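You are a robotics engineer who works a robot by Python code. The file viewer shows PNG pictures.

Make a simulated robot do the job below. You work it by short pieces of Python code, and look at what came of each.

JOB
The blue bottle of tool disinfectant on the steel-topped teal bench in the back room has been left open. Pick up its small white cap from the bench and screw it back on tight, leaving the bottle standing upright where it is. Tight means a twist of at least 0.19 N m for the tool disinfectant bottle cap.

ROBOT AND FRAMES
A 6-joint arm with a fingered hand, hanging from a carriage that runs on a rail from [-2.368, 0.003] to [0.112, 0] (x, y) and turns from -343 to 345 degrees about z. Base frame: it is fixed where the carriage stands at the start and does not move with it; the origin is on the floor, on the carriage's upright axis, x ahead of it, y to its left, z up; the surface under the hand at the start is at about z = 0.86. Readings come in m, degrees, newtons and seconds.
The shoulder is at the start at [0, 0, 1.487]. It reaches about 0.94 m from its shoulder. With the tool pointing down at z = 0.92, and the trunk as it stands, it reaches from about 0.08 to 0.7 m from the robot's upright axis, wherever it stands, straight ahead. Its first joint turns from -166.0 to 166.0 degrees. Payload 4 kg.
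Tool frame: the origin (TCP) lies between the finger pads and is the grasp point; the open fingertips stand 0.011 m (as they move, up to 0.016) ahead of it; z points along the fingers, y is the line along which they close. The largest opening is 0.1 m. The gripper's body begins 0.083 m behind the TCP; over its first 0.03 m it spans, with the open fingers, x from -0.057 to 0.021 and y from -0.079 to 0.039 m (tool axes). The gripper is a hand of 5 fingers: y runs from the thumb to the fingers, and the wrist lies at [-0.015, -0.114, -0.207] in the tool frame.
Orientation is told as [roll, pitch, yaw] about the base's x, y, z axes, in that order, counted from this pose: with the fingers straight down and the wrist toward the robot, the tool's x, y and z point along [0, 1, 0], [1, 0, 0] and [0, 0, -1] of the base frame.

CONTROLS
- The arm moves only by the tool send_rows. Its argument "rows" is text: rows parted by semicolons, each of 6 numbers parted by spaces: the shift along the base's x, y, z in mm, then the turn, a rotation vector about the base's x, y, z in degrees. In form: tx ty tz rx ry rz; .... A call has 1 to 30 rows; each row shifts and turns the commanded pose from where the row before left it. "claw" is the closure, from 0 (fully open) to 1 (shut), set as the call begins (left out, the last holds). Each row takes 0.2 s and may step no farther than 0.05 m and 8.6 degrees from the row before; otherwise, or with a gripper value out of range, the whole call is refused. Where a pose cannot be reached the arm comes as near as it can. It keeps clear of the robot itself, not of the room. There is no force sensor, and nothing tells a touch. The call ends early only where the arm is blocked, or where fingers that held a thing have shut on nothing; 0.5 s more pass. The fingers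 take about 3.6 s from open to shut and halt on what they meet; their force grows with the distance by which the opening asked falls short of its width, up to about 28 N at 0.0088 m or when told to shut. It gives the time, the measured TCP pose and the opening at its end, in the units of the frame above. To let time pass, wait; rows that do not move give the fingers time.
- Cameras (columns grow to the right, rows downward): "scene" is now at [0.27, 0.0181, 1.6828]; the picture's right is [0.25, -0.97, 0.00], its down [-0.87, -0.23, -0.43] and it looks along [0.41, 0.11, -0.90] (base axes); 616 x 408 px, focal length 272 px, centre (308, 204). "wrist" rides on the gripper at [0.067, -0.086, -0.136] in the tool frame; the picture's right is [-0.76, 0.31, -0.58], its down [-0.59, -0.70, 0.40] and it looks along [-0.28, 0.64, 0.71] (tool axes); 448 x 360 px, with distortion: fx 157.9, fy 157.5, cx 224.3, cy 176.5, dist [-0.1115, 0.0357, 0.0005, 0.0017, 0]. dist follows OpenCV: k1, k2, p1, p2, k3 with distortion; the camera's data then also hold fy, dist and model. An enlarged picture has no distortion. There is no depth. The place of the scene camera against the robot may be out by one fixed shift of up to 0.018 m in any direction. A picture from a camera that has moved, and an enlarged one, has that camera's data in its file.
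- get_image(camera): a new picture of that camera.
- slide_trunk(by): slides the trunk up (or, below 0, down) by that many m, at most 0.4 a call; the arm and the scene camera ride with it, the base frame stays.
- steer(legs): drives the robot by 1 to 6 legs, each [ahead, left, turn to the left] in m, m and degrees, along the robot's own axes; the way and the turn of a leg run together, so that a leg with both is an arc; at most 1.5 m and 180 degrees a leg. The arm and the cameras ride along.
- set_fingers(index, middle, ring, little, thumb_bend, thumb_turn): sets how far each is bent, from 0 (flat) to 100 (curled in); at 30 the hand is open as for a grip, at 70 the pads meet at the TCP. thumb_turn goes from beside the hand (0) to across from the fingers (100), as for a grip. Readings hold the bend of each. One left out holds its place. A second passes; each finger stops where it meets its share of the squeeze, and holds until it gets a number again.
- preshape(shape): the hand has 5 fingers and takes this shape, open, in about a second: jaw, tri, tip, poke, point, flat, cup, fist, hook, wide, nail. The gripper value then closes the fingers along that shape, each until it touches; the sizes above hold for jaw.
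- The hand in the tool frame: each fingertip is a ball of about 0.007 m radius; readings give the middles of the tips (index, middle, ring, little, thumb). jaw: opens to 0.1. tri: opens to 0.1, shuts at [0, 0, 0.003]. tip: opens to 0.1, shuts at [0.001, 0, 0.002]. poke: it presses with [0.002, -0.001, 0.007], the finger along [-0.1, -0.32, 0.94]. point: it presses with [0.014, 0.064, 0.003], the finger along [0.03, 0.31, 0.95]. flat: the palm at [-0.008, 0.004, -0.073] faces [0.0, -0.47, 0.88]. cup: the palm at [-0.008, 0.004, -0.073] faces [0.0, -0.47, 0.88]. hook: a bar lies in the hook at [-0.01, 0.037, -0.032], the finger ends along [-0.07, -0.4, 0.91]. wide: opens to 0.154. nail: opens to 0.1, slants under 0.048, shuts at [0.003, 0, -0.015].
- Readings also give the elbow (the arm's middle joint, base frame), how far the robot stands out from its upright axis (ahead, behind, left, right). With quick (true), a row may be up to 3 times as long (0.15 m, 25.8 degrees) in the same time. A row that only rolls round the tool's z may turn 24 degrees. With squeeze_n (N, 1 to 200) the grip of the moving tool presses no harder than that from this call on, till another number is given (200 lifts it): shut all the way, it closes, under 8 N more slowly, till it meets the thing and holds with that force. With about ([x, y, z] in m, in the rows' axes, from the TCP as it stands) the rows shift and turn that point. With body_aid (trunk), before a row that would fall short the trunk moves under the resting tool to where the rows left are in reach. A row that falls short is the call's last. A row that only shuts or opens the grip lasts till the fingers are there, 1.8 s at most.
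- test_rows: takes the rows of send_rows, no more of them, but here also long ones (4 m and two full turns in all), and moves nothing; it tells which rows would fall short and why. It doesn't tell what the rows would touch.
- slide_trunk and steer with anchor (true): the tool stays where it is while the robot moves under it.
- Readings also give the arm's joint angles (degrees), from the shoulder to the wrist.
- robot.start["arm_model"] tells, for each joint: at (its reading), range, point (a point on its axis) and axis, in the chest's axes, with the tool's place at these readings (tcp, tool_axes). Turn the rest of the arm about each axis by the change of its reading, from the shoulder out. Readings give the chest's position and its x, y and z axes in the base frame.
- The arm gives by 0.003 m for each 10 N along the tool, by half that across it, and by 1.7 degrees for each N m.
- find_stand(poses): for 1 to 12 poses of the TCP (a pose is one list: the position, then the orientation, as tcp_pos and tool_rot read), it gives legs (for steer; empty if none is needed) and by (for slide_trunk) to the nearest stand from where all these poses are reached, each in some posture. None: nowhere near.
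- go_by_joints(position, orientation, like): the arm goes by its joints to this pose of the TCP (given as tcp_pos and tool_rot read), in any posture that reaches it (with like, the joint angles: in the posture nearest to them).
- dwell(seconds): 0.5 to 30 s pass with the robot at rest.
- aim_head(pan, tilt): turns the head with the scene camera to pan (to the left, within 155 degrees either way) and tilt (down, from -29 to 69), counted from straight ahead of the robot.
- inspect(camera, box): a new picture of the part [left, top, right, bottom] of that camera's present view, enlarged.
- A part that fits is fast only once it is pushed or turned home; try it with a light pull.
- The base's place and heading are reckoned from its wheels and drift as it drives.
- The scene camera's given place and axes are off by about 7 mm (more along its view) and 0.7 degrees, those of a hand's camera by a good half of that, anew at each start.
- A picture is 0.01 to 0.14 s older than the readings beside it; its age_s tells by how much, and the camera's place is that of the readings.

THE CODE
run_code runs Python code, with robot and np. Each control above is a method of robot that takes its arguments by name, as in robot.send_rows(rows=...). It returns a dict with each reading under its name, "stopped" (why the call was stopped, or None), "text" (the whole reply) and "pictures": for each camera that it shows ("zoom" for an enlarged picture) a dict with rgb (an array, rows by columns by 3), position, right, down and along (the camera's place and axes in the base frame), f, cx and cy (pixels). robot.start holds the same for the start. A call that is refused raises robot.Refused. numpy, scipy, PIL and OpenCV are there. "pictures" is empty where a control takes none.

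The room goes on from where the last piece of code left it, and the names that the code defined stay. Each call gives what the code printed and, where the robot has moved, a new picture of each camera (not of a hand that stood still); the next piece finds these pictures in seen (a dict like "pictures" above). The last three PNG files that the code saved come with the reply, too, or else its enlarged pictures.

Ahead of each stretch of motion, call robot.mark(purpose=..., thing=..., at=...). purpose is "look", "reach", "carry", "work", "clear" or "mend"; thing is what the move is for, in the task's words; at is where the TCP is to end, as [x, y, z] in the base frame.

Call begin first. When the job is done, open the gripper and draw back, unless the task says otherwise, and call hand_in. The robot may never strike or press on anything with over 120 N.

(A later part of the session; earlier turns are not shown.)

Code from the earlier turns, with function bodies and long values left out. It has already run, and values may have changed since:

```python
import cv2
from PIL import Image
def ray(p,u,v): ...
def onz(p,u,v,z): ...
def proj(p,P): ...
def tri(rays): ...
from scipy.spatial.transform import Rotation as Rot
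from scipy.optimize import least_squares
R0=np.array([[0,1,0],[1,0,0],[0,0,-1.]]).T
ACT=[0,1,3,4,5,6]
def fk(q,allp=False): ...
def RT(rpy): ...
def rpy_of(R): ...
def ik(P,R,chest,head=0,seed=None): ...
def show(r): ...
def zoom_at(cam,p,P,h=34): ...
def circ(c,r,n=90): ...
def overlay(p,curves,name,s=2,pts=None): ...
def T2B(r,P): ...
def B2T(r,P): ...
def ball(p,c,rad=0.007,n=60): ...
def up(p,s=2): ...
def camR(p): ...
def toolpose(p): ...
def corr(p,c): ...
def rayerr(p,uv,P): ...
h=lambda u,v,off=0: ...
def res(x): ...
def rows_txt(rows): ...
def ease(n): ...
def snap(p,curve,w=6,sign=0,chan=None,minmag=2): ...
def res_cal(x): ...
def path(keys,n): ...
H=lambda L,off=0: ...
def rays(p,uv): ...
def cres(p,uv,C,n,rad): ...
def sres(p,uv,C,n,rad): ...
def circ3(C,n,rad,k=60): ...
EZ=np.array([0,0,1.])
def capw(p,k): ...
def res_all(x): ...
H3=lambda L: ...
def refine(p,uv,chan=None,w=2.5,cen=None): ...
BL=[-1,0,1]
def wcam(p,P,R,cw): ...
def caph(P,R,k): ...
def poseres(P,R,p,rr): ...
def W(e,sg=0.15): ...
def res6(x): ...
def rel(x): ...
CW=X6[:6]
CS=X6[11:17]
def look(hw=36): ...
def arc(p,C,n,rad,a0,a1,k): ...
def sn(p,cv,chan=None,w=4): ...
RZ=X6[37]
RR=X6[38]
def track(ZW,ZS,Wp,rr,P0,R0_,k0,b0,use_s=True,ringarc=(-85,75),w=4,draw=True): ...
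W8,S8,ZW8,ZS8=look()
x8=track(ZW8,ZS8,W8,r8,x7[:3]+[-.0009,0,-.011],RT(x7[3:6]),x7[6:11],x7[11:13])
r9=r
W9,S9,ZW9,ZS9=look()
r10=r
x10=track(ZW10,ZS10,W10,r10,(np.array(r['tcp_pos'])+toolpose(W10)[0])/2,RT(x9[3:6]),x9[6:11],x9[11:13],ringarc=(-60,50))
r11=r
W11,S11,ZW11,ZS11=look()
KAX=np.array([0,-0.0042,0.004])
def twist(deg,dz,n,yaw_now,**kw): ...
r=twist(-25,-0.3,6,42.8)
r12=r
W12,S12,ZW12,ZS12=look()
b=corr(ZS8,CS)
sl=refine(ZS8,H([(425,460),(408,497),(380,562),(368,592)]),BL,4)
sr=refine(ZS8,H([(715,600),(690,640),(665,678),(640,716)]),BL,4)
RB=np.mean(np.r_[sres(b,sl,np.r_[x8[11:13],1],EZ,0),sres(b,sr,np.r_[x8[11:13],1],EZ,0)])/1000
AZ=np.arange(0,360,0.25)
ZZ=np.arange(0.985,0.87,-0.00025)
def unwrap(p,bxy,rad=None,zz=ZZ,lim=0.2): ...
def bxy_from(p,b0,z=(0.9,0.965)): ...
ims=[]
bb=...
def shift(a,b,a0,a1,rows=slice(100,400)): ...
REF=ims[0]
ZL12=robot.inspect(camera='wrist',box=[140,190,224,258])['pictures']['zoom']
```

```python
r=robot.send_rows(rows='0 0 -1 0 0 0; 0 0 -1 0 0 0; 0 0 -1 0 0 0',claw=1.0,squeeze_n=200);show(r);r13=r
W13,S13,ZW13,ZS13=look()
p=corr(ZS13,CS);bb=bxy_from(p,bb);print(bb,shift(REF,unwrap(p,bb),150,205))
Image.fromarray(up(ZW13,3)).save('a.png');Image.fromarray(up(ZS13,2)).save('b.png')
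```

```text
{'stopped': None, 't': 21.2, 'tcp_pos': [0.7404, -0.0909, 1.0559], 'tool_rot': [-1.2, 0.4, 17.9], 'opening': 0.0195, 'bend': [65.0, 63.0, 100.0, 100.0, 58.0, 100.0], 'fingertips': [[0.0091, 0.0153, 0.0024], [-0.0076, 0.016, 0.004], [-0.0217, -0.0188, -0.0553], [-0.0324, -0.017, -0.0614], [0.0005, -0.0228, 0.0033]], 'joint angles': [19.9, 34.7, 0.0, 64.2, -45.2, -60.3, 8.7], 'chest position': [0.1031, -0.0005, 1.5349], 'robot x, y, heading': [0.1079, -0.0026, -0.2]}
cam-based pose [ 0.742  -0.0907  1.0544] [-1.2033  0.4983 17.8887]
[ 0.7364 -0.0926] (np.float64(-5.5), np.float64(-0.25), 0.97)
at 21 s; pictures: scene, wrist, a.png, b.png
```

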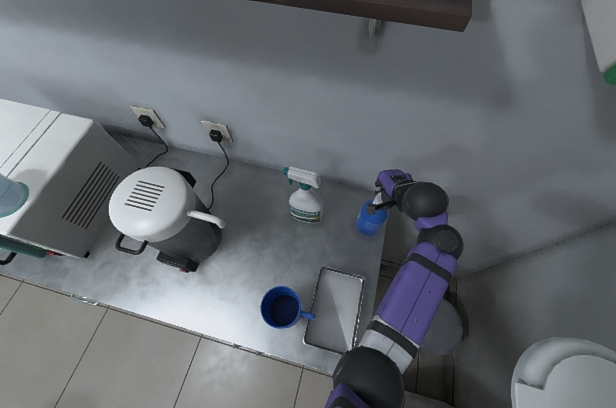

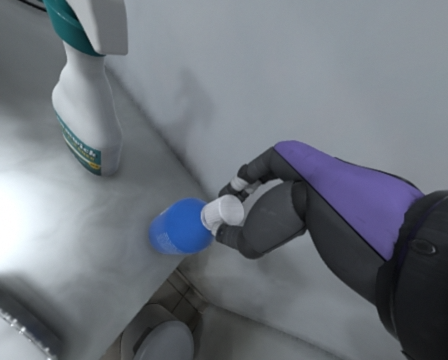

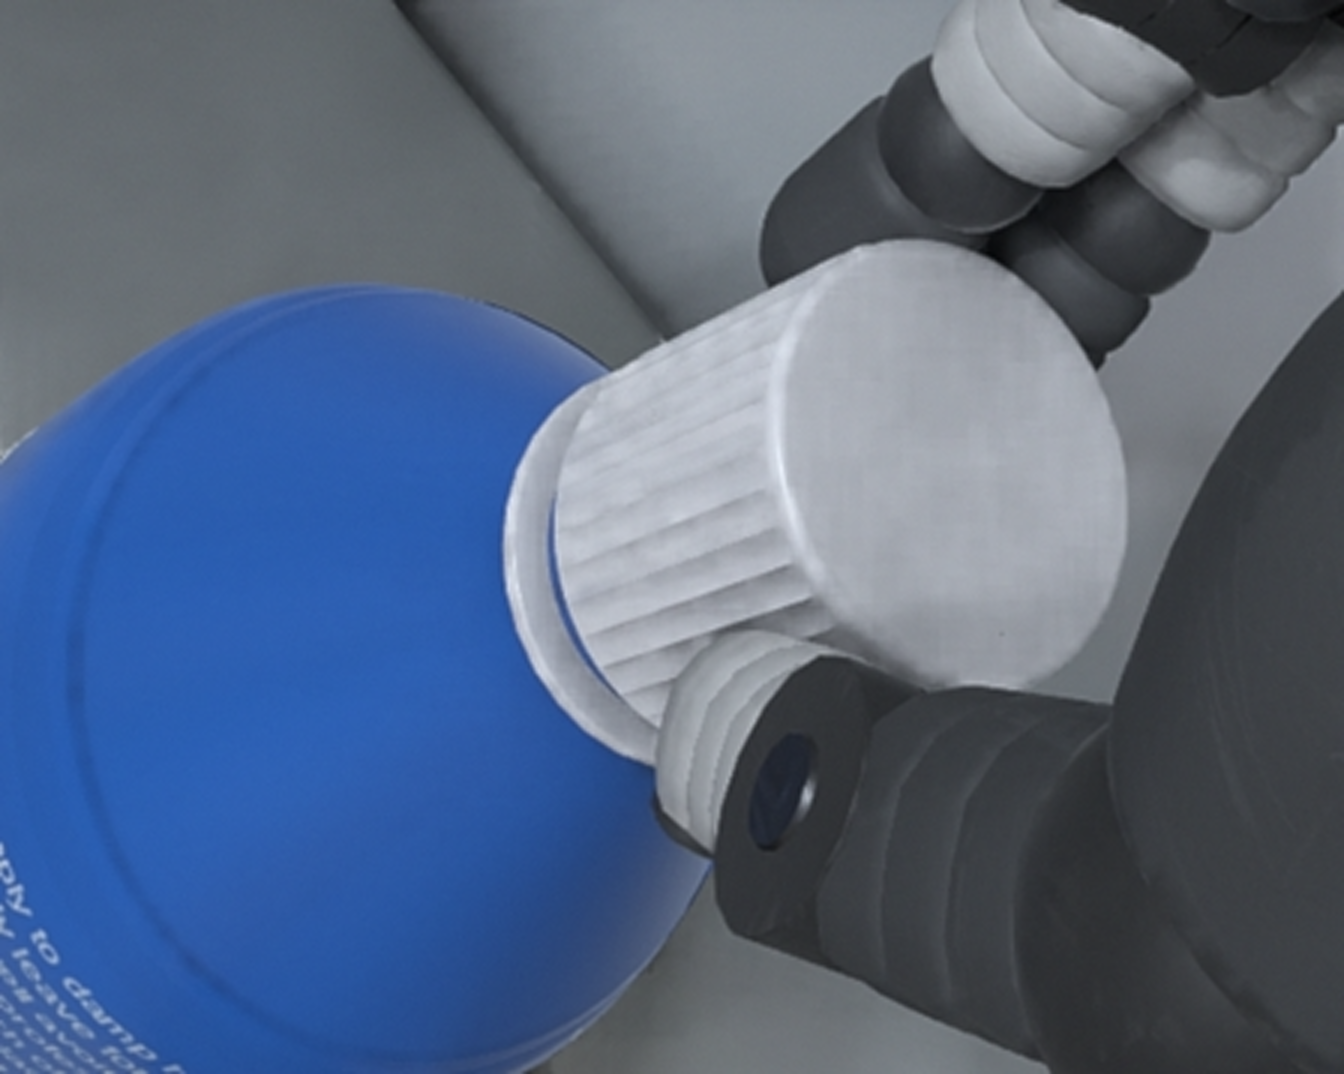

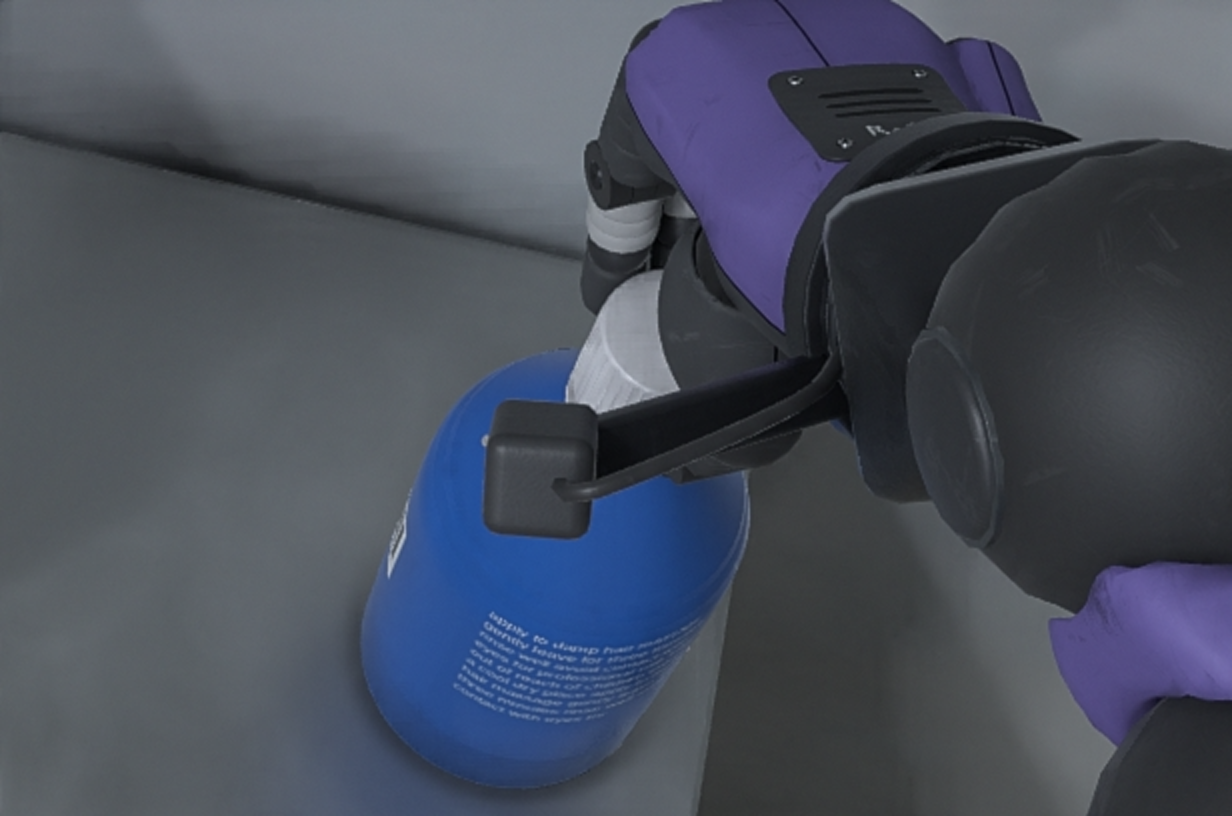

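```python
r=twist(-40,-0.4,9,17.9);r14=r
W14,S14,ZW14,ZS14=look()
ZL14=robot.inspect(camera='wrist',box=[140,190,224,258])['pictures']['zoom']
def wbxy(p,b0):
    b0=np.array(b0,float)
    for it in range(2):
        ob=sn(p,arc(p,np.r_[b0,RZ],EZ,RR,-60,50,14),BL,6 if it==0 else 2)
        b0=least_squares(lambda x:cres(p,ob,np.r_[x,RZ],EZ,RR),b0,loss='soft_l1',f_scale=0.2,x_scale=.001).x
    return b0
p=corr(ZL14,CW);bw=wbxy(p,bb);u14=unwrap(p,bw);print(bw)
p=corr(ZL12,CW);bw=wbxy(p,bb);u12=unwrap(p,bw);print(bw)
Image.fromarray(up(ZW14,3)).save('a.png');Image.fromarray(up(ZS14,2)).save('b.png');Image.fromarray(np.vstack([REF[:330],u12[:330],u14[:330]])).save('c.png')
```

```text
{'stopped': None, 't': 23.3, 'tcp_pos': [0.7425, -0.0938, 1.0552], 'tool_rot': [-1.2, 0.3, -22.4], 'opening': 0.0202, 'bend': [64.0, 62.0, 100.0, 100.0, 57.0, 100.0], 'fingertips': [[0.0098, 0.0156, 0.0024], [-0.0042, 0.0159, 0.0039], [-0.0237, -0.0195, -0.0551], [-0.0316, -0.017, -0.0634], [0.0019, -0.0234, 0.0028]], 'joint angles': [2.1, 29.3, 0.0, 73.0, 30.8, -64.4, -12.5], 'chest position': [0.1032, -0.0005, 1.5348], 'robot x, y, heading': [0.1079, -0.0026, -0.2]}
cam-based pose [ 0.7398 -0.0925  1.0532] [ -1.2856   0.2265 -22.416 ]
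[ 0.7381 -0.0925]
[ 0.737  -0.0918]
at 23 s; pictures: scene, wrist, a.png, b.png, c.png
```

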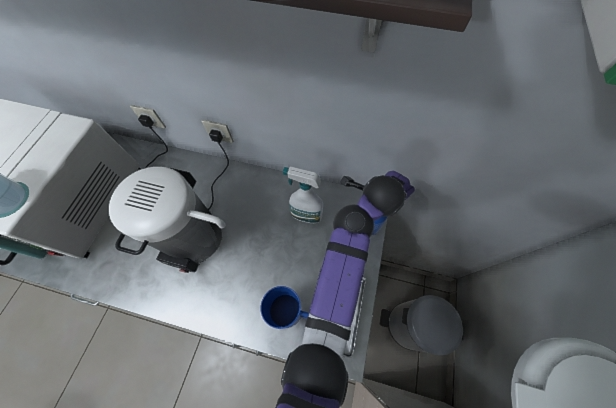

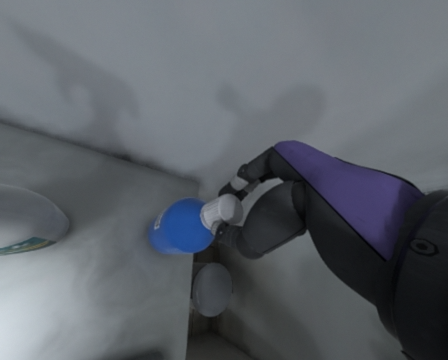

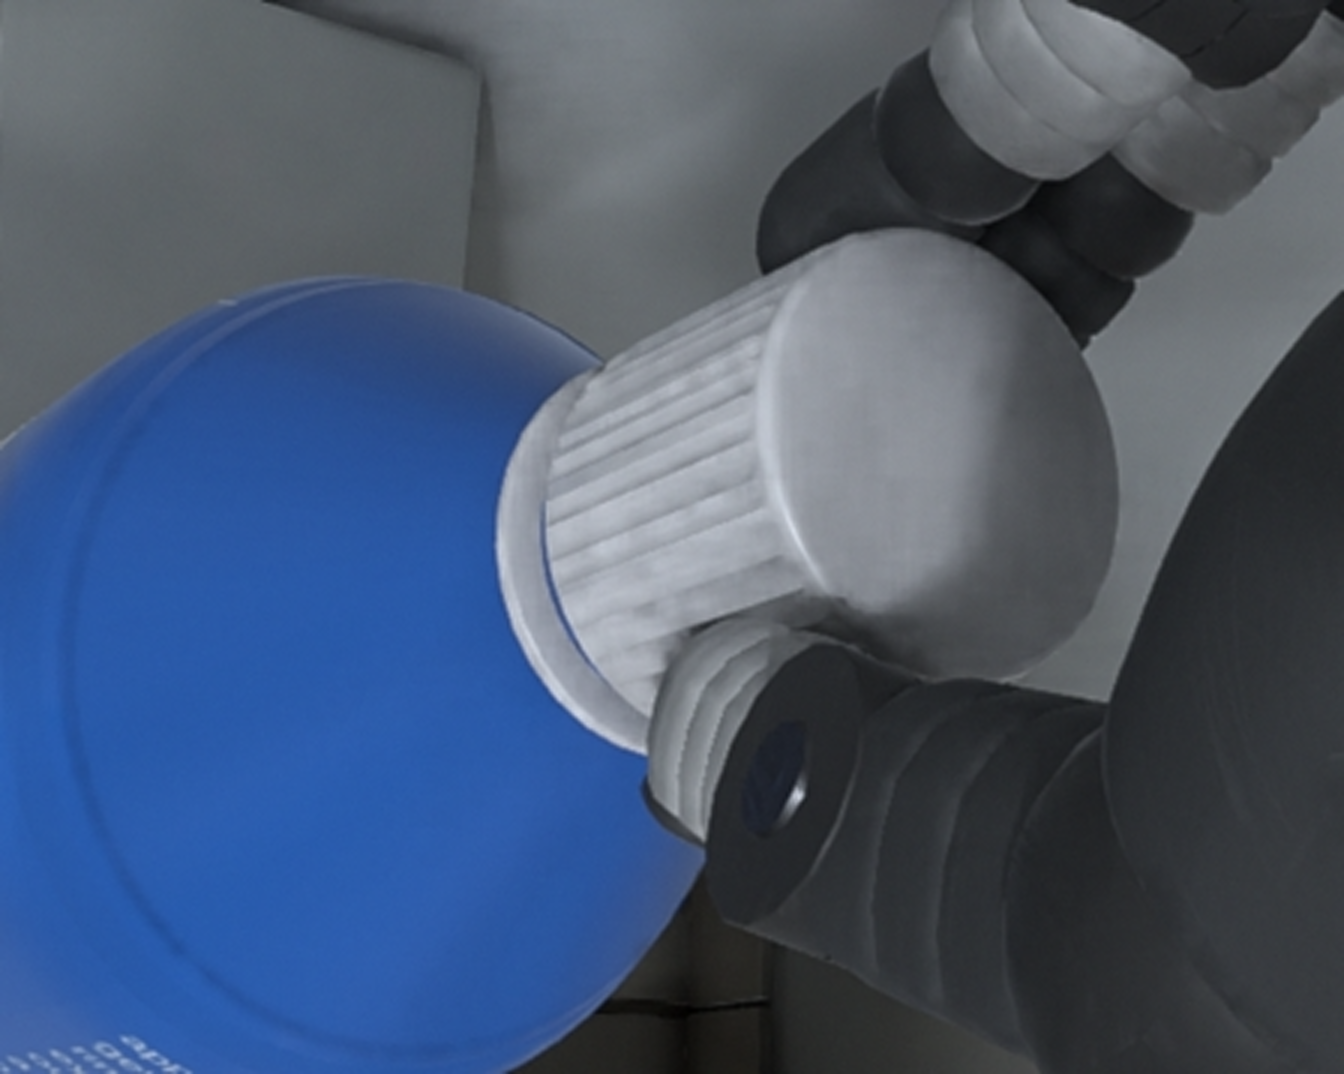

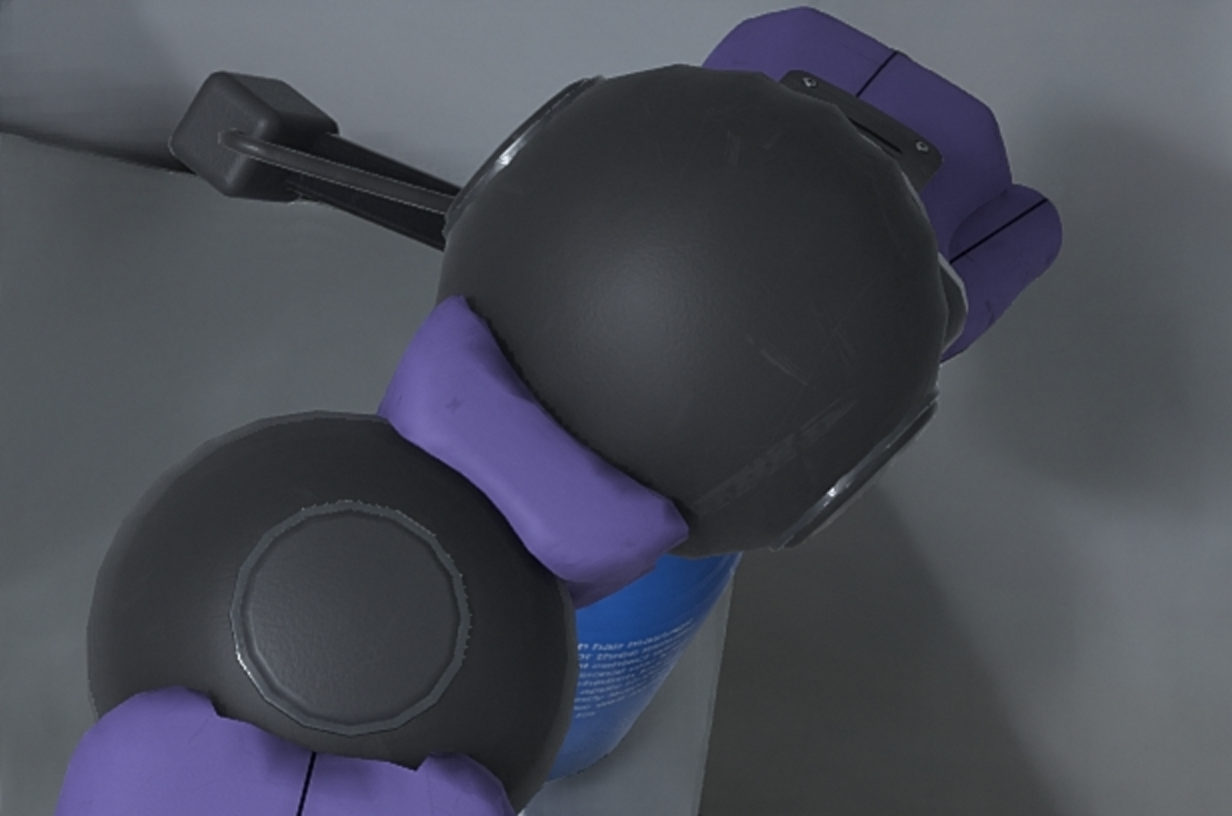

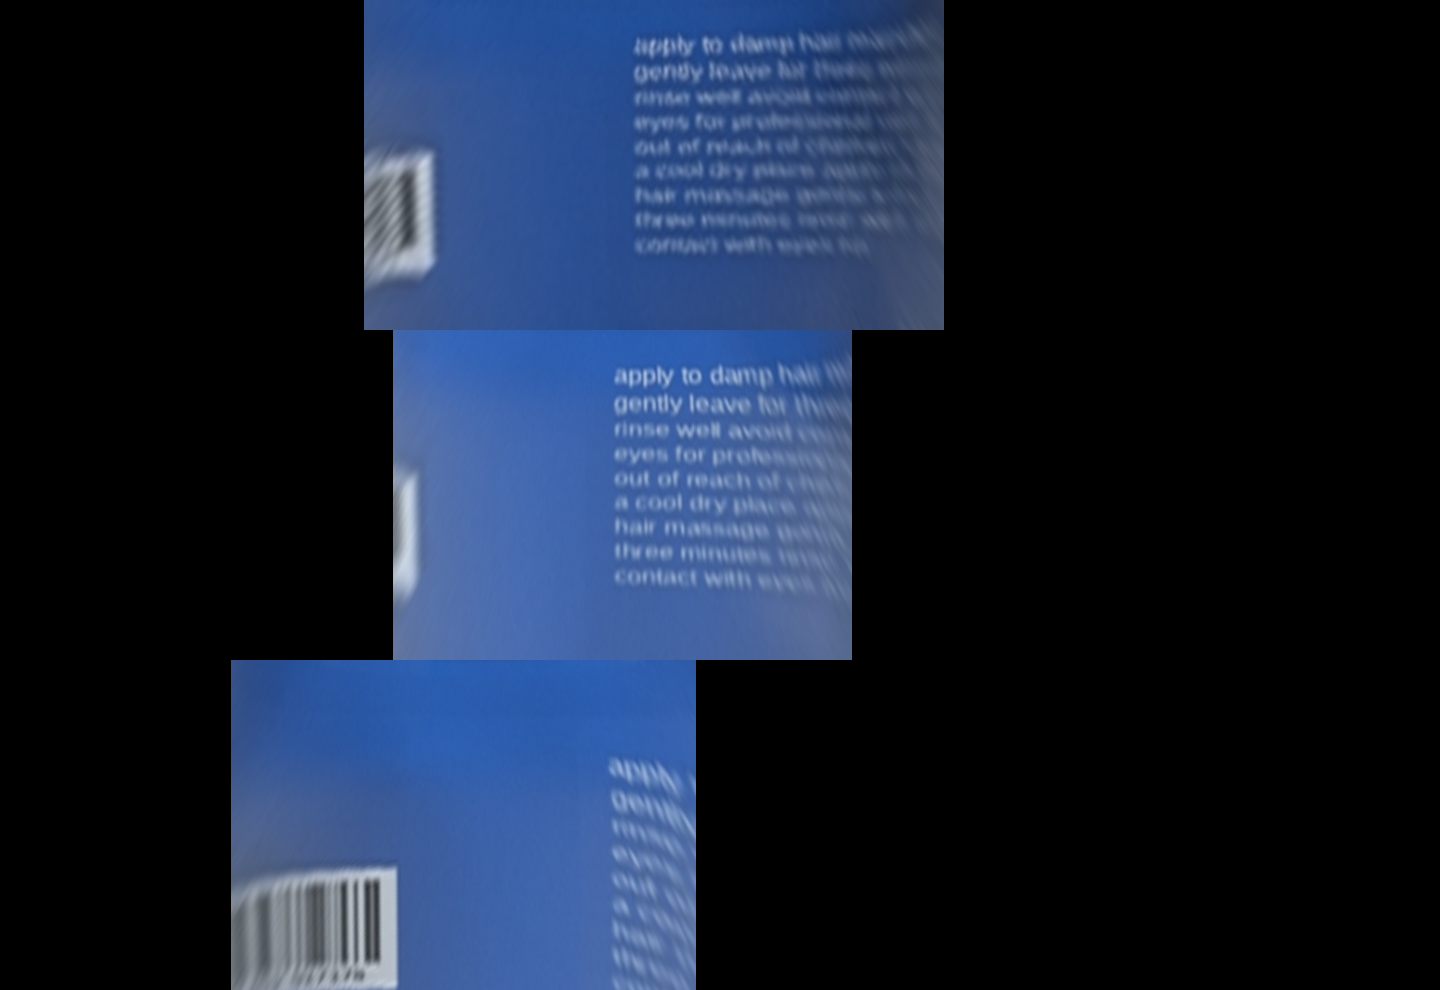

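```python
p=corr(ZS14,CS);print(shift(REF,unwrap(p,bb),197,228,slice(26,260)))
r=twist(-50,-1.2,11,-22.3);r15=r
W15,S15,ZW15,ZS15=look()
p=corr(ZS15,CS);bb=bxy_from(p,bb);print(bb,shift(REF,unwrap(p,bb),150,205))
Image.fromarray(up(ZW15,3)).save('a.png');Image.fromarray(up(ZS15,2)).save('b.png')
```

```text
(np.float64(-10.5), np.float64(-3.75), 0.77)
{'stopped': None, 't': 26.0, 'tcp_pos': [0.7401, -0.0944, 1.0537], 'tool_rot': [-1.0, 0.5, -72.1], 'opening': 0.0185, 'bend': [63.0, 64.0, 100.0, 100.0, 57.0, 99.0], 'fingertips': [[0.008, 0.0162, 0.0041], [-0.0056, 0.0159, 0.0034], [-0.0237, -0.0195, -0.0551], [-0.0316, -0.017, -0.0634], [0.0053, -0.024, 0.0039]], 'joint angles': [-7.9, 53.6, 0.0, 26.5, 68.9, -51.0, 14.0], 'chest position': [0.1031, -0.0004, 1.5348], 'robot x, y, heading': [0.1078, -0.0026, -0.2]}
cam-based pose [ 0.7403 -0.0939  1.0536] [ -0.9549   0.3898 -72.0592]
[ 0.7389 -0.092 ] (np.float64(-11.75), np.float64(-1.25), 0.96)
at 26 s; pictures: scene, wrist, a.png, b.png
```

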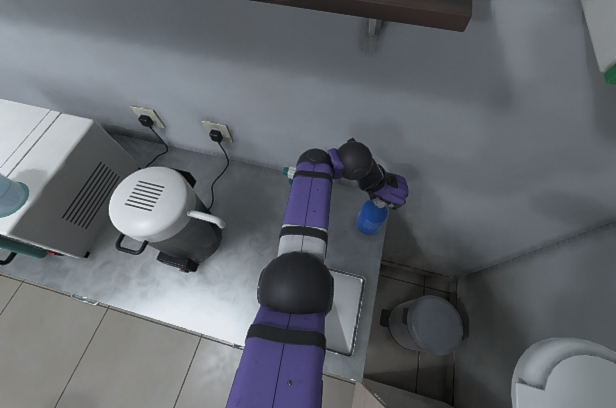

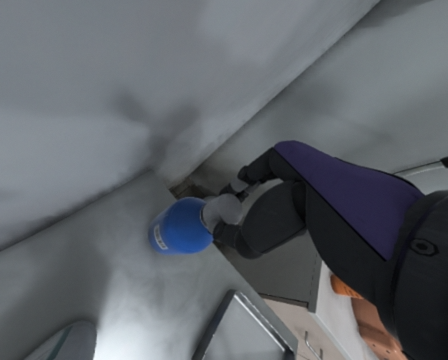

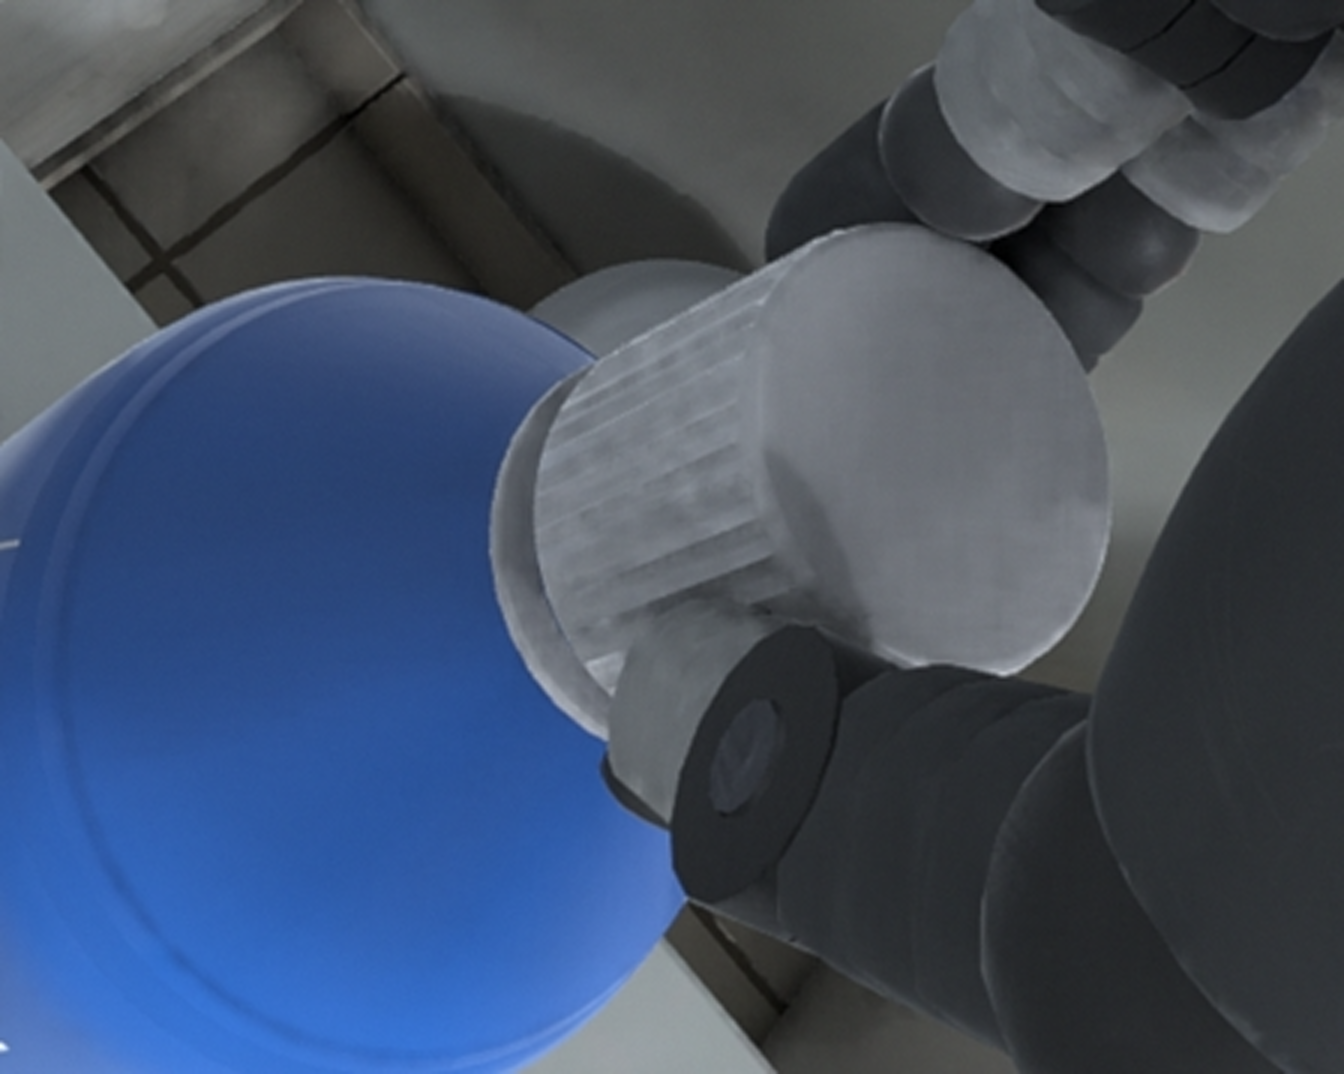

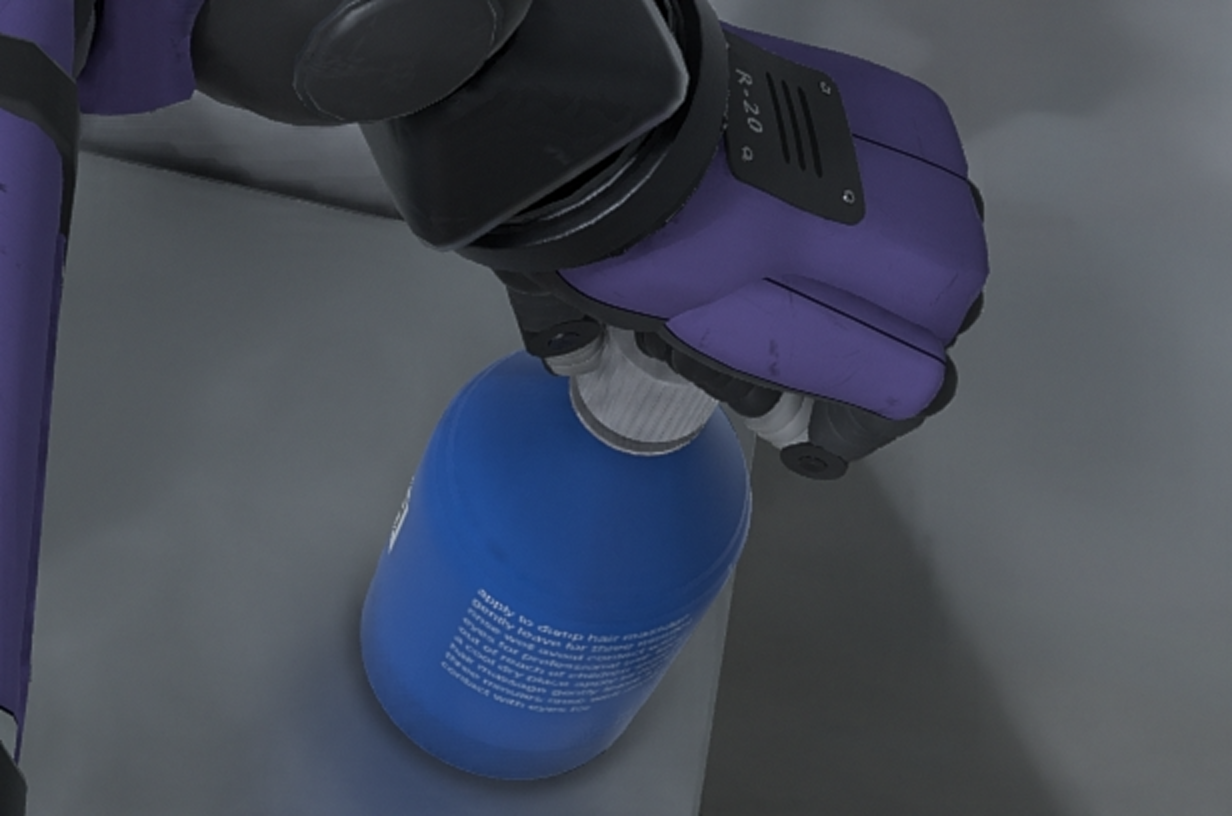

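```python
r=robot.send_rows(rows='0 0 2.5 0 0 0; 0 0 2.3 0 0 0');show(r);r16=r
W16,S16,ZW16,ZS16=look()
def both(ZW,ZS,Wp,rr,b0):
    ps=corr(ZS,CS);bs=wbxy(ps,b0);bb_=bxy_from(ps,b0)
    P=(toolpose(Wp)[0]+np.array(rr['tcp_pos']))/2;R=Rot.from_matrix([toolpose(Wp)[1],RT(rr['tool_rot'])]).mean().as_matrix()
    pw=wcam(ZW,P,R,CW);g=(P+R@[0.001,-0.004,0.025])[:2];bw=wbxy(pw,g)
    pf,Rf=fk(np.array(rr['joint angles']))
    print('ring by scene',bs,'body by scene',bb_,'ring by wrist',bw,'in tool',(np.r_[bw,RZ]-P)@R,'P',P,'fk',pf+rr['chest position'],'turn',shift(REF,unwrap(ps,bb_),150,205))
    return bs
both(ZW9,ZS9,W9,r9,[0.7372,-0.0911]);both(ZW11,ZS11,W11,r11,[0.7372,-0.0911]);both(ZW15,ZS15,W15,r15,[0.7402,-0.0915]);both(ZW16,ZS16,W16,r16,[0.7402,-0.0915])
Image.fromarray(up(ZW16,3)).save('a.png');Image.fromarray(up(ZS16,2)).save('b.png')
```

```text
{'stopped': None, 't': 26.6, 'tcp_pos': [0.7382, -0.0949, 1.0543], 'tool_rot': [-1.1, 0.7, -72.1], 'opening': 0.0191, 'bend': [63.0, 64.0, 100.0, 100.0, 57.0, 100.0], 'fingertips': [[0.01, 0.016, 0.0041], [-0.0111, 0.0148, 0.0029], [-0.0237, -0.0195, -0.0551], [-0.0316, -0.017, -0.0634], [0.0014, -0.0233, 0.0027]], 'joint angles': [-8.0, 53.3, 0.0, 27.2, 69.9, -51.2, 13.0], 'chest position': [0.103, -0.0003, 1.5347], 'robot x, y, heading': [0.1079, -0.0026, -0.2]}
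cam-based pose [ 0.739  -0.0944  1.0538] [ -1.1431   0.5676 -72.1668]
ring by scene [ 0.7371 -0.0911] body by scene [ 0.7367 -0.0916] ring by wrist [ 0.7378 -0.0906] in tool [ 0.0009 -0.0038  0.0318] P [ 0.741  -0.088   1.0607] fk [ 0.7399 -0.0877  1.0599] turn (np.float64(0.0), np.float64(-0.25), 0.99)
ring by scene [ 0.7368 -0.0914] body by scene [ 0.7366 -0.0918] ring by wrist [ 0.7376 -0.0906] in tool [ 0.0011 -0.0044  0.0264] P [ 0.7413 -0.0879  1.0553] fk [ 0.7408 -0.0883  1.0539] turn (np.float64(-0.25), np.float64(0.0), 0.96)
ring by scene [ 0.7404 -0.0921] body by scene [ 0.7389 -0.092 ] ring by wrist [ 0.7414 -0.0883] in tool [ 0.0034 -0.005   0.0246] P [ 0.7402 -0.0942  1.0536] fk [ 0.7412 -0.0951  1.0518] turn (np.float64(-11.75), np.float64(-1.5), 0.95)
ring by scene [ 0.7368 -0.0931] body by scene [ 0.7374 -0.0926] ring by wrist [ 0.7385 -0.0899] in tool [ 0.0019 -0.0042  0.0251] P [ 0.7386 -0.0946  1.0541] fk [ 0.7384 -0.0951  1.0521] turn (np.float64(-9.75), np.float64(0.75), 0.94)
at 27 s; pictures: scene, wrist, a.png, b.png
```

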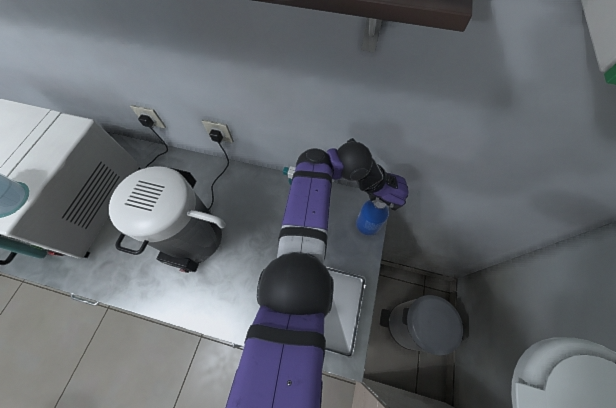

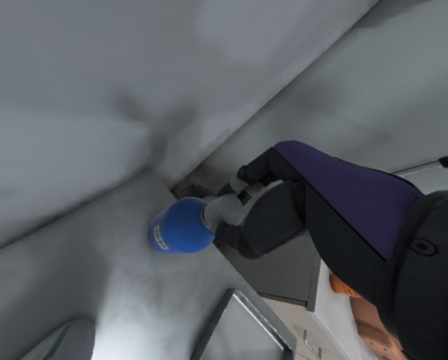

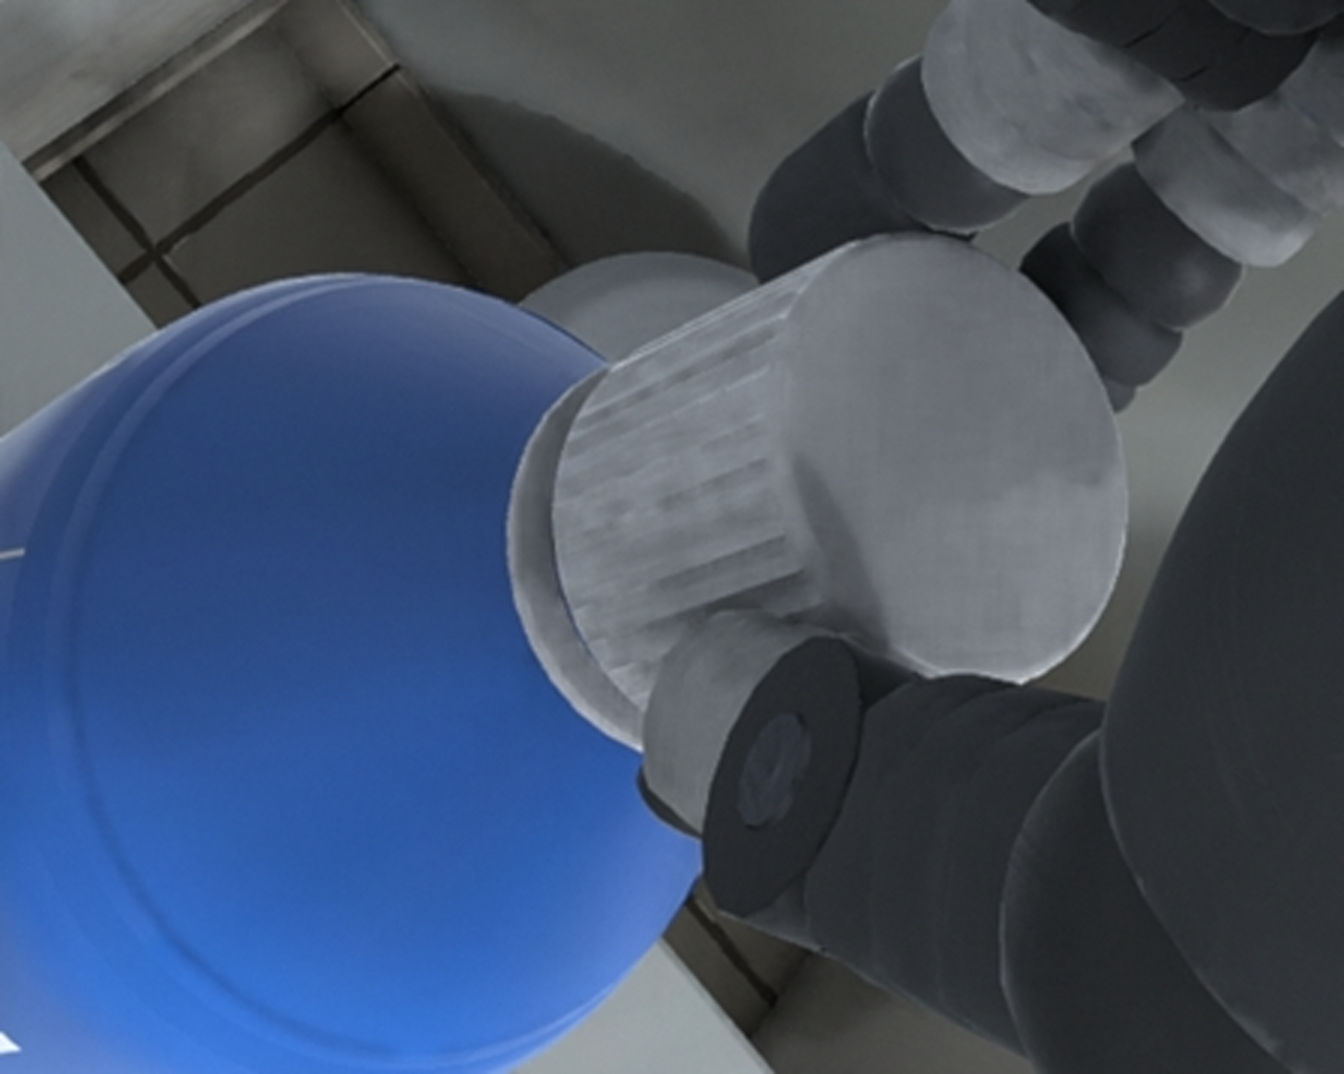

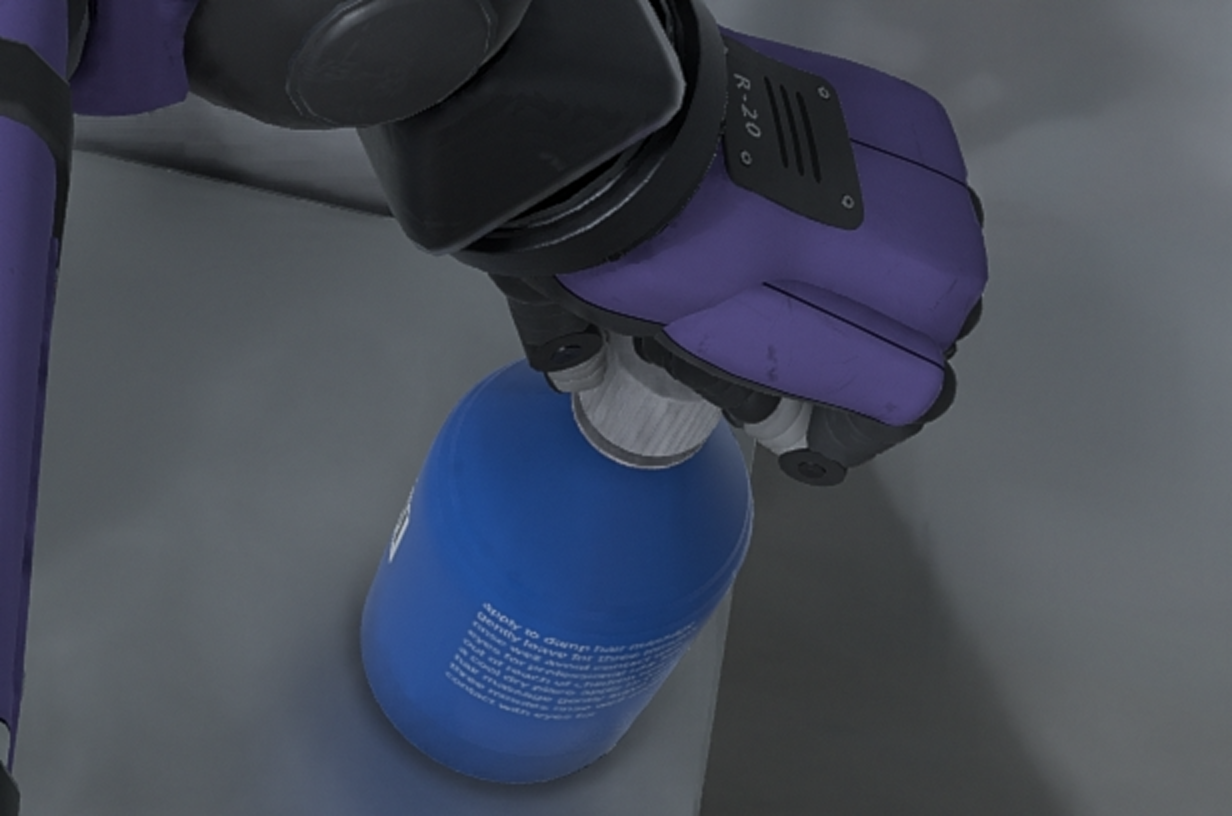

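```python
def jac(q):
    p0,R_=fk(q);J=np.zeros((6,6))
    for c,i in enumerate(ACT):
        qq=np.array(q,float);qq[i]+=0.01;p,R=fk(qq);J[:3,c]=(p-p0)/np.radians(.01);J[3:,c]=Rot.from_matrix(R@np.linalg.inv(R_)).as_rotvec()/np.radians(.01)
    return J
for a,b,d in ((r10,r11,[-.3,0,-2]),(r12,r13,[0,0,-3]),(r16,r15,[0,0,-4.8])):
    qa=np.array(a['joint angles']);qb=np.array(b['joint angles']);J=jac((qa+qb)/2)
    dq=np.degrees(np.linalg.solve(J,np.r_[np.array(d)/1000,0,0,0]))
    de=(qb-qa)[ACT]-dq;tau=J.T@[0,0,1,0,0,0]
    print('cmd',dq.round(2),'defl',de.round(2),'tau/N',tau.round(3),'tcp move',(J@np.radians((qb-qa)[ACT]))[:3]*1000)
print(r16['text'])
```

```text
cmd [-0.01 -0.11 -0.18  0.34  0.14 -0.41] defl [ 0.01  0.01  0.38 -0.44 -0.14  0.41] tau/N [ 0.     0.62   0.32  -0.008  0.111  0.008] tcp move [-0.1639  0.2274  0.0485]
cmd [-0.07 -0.13 -0.34  0.67  0.32 -0.7 ] defl [-0.03 -0.07  0.44 -0.17 -0.22  0.2 ] tau/N [0.    0.631 0.388 0.021 0.112 0.008] tcp move [-0.0159  0.1948 -1.2204]
cmd [ 0.06  0.   -0.98 -1.18  0.35  1.45] defl [ 0.04  0.3   0.28  0.18 -0.15 -0.45] tau/N [-0.     0.618  0.297  0.031  0.111  0.008] tcp move [ 2.7053  0.1469 -0.3992]
t: 26.6
tcp_pos: [0.7382, -0.0949, 1.0543]
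tool_rot: [-1.1, 0.7, -72.1]
opening: 0.0191
shape: tri
bend: [63.0, 64.0, 100.0, 100.0, 57.0, 100.0]
fingertips: [[0.01, 0.016, 0.0041], [-0.0111, 0.0148, 0.0029], [-0.0237, -0.0195, -0.0551], [-0.0316, -0.017, -0.0634], [0.0014, -0.0233, 0.0027]]
joint angles: [-8.0, 53.3, 0.0, 27.2, 69.9, -51.2, 13.0]
elbow: [0.4183, 0.041, 1.3457]
joints allow a turn about the tool's z of: [0.0, -60.0]
trunk travel left (down, up): [-0.489, 0.111]
robot x, y, heading: [0.1079, -0.0026, -0.2]
stands out: [0.691, 0.094, 0.13, 0.149]
chest position: [0.103, -0.0003, 1.5347]
chest axes: [[1.0, 0.0, 0.0003], [0.0, 1.0, 0.0001], [-0.0003, -0.0001, 1.0]]
head pan, tilt: [14.5, 64.6]
at 27 s; pictures: none, as the robot has not moved
```

```python
Rz=lambda a:Rot.from_euler('z',a,degrees=True)
Rcmd=Rz(-115)*Rot.from_rotvec([-1.2,-.3,0],degrees=True)*Rz(43)
def swing(Rfrom,Rto,shift_mm,n,first_zero=True,**kw):
    rv=(Rto*Rfrom.inv()).as_rotvec(degrees=True)
    rows=([[0]*6] if first_zero else [])+[[*(np.array(shift_mm)*e),*(rv*e)] for e in ease(n)]
    ab=Rfrom.as_matrix()@R0@KAX
    rr=robot.send_rows(rows=rows_txt(rows),about=[float(v) for v in ab],**kw);show(rr);return rr
robot.mark(purpose='work',thing='small white cap',at=[0.7408,-0.089,1.0535])
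r=swing(Rcmd,Rz(47),[0.2,-1.1,0],18,claw=0.5);r17=r;Rcmd=Rz(47)
W17,S17,ZW17,ZS17=look()
bs=both(ZW17,ZS17,W17,r17,[0.7375,-0.0922])
Image.fromarray(up(ZW17,3)).save('a.png');Image.fromarray(up(ZS17,2)).save('b.png')
```

```text
{'stopped': None, 't': 31.8, 'tcp_pos': [0.7383, -0.0893, 1.0551], 'tool_rot': [-0.2, 0.1, 46.9], 'opening': 0.0508, 'bend': [50.0, 50.0, 94.0, 96.0, 50.0, 100.0], 'fingertips': [[0.0086, 0.0324, 0.0039], [-0.0086, 0.0321, 0.0044], [-0.0241, -0.0169, -0.041], [-0.0328, -0.0164, -0.0497], [-0.0003, -0.033, 0.0032]], 'joint angles': [24.4, 52.0, 0.0, 30.3, -62.1, -50.0, -11.8], 'chest position': [0.1027, -0.0004, 1.5348], 'robot x, y, heading': [0.1079, -0.0026, -0.2]}
cam-based pose [ 0.7394 -0.0904  1.0537] [-0.1918  0.0259 46.9773]
ring by scene [ 0.7378 -0.0913] body by scene [ 0.7374 -0.0918] ring by wrist [ 0.7378 -0.0911] in tool [-0.     -0.0016  0.0254] P [ 0.7388 -0.0899  1.0544] fk [ 0.7399 -0.0901  1.0532] turn (np.float64(-9.5), np.float64(0.0), 0.97)
at 32 s; pictures: scene, wrist, a.png, b.png
```

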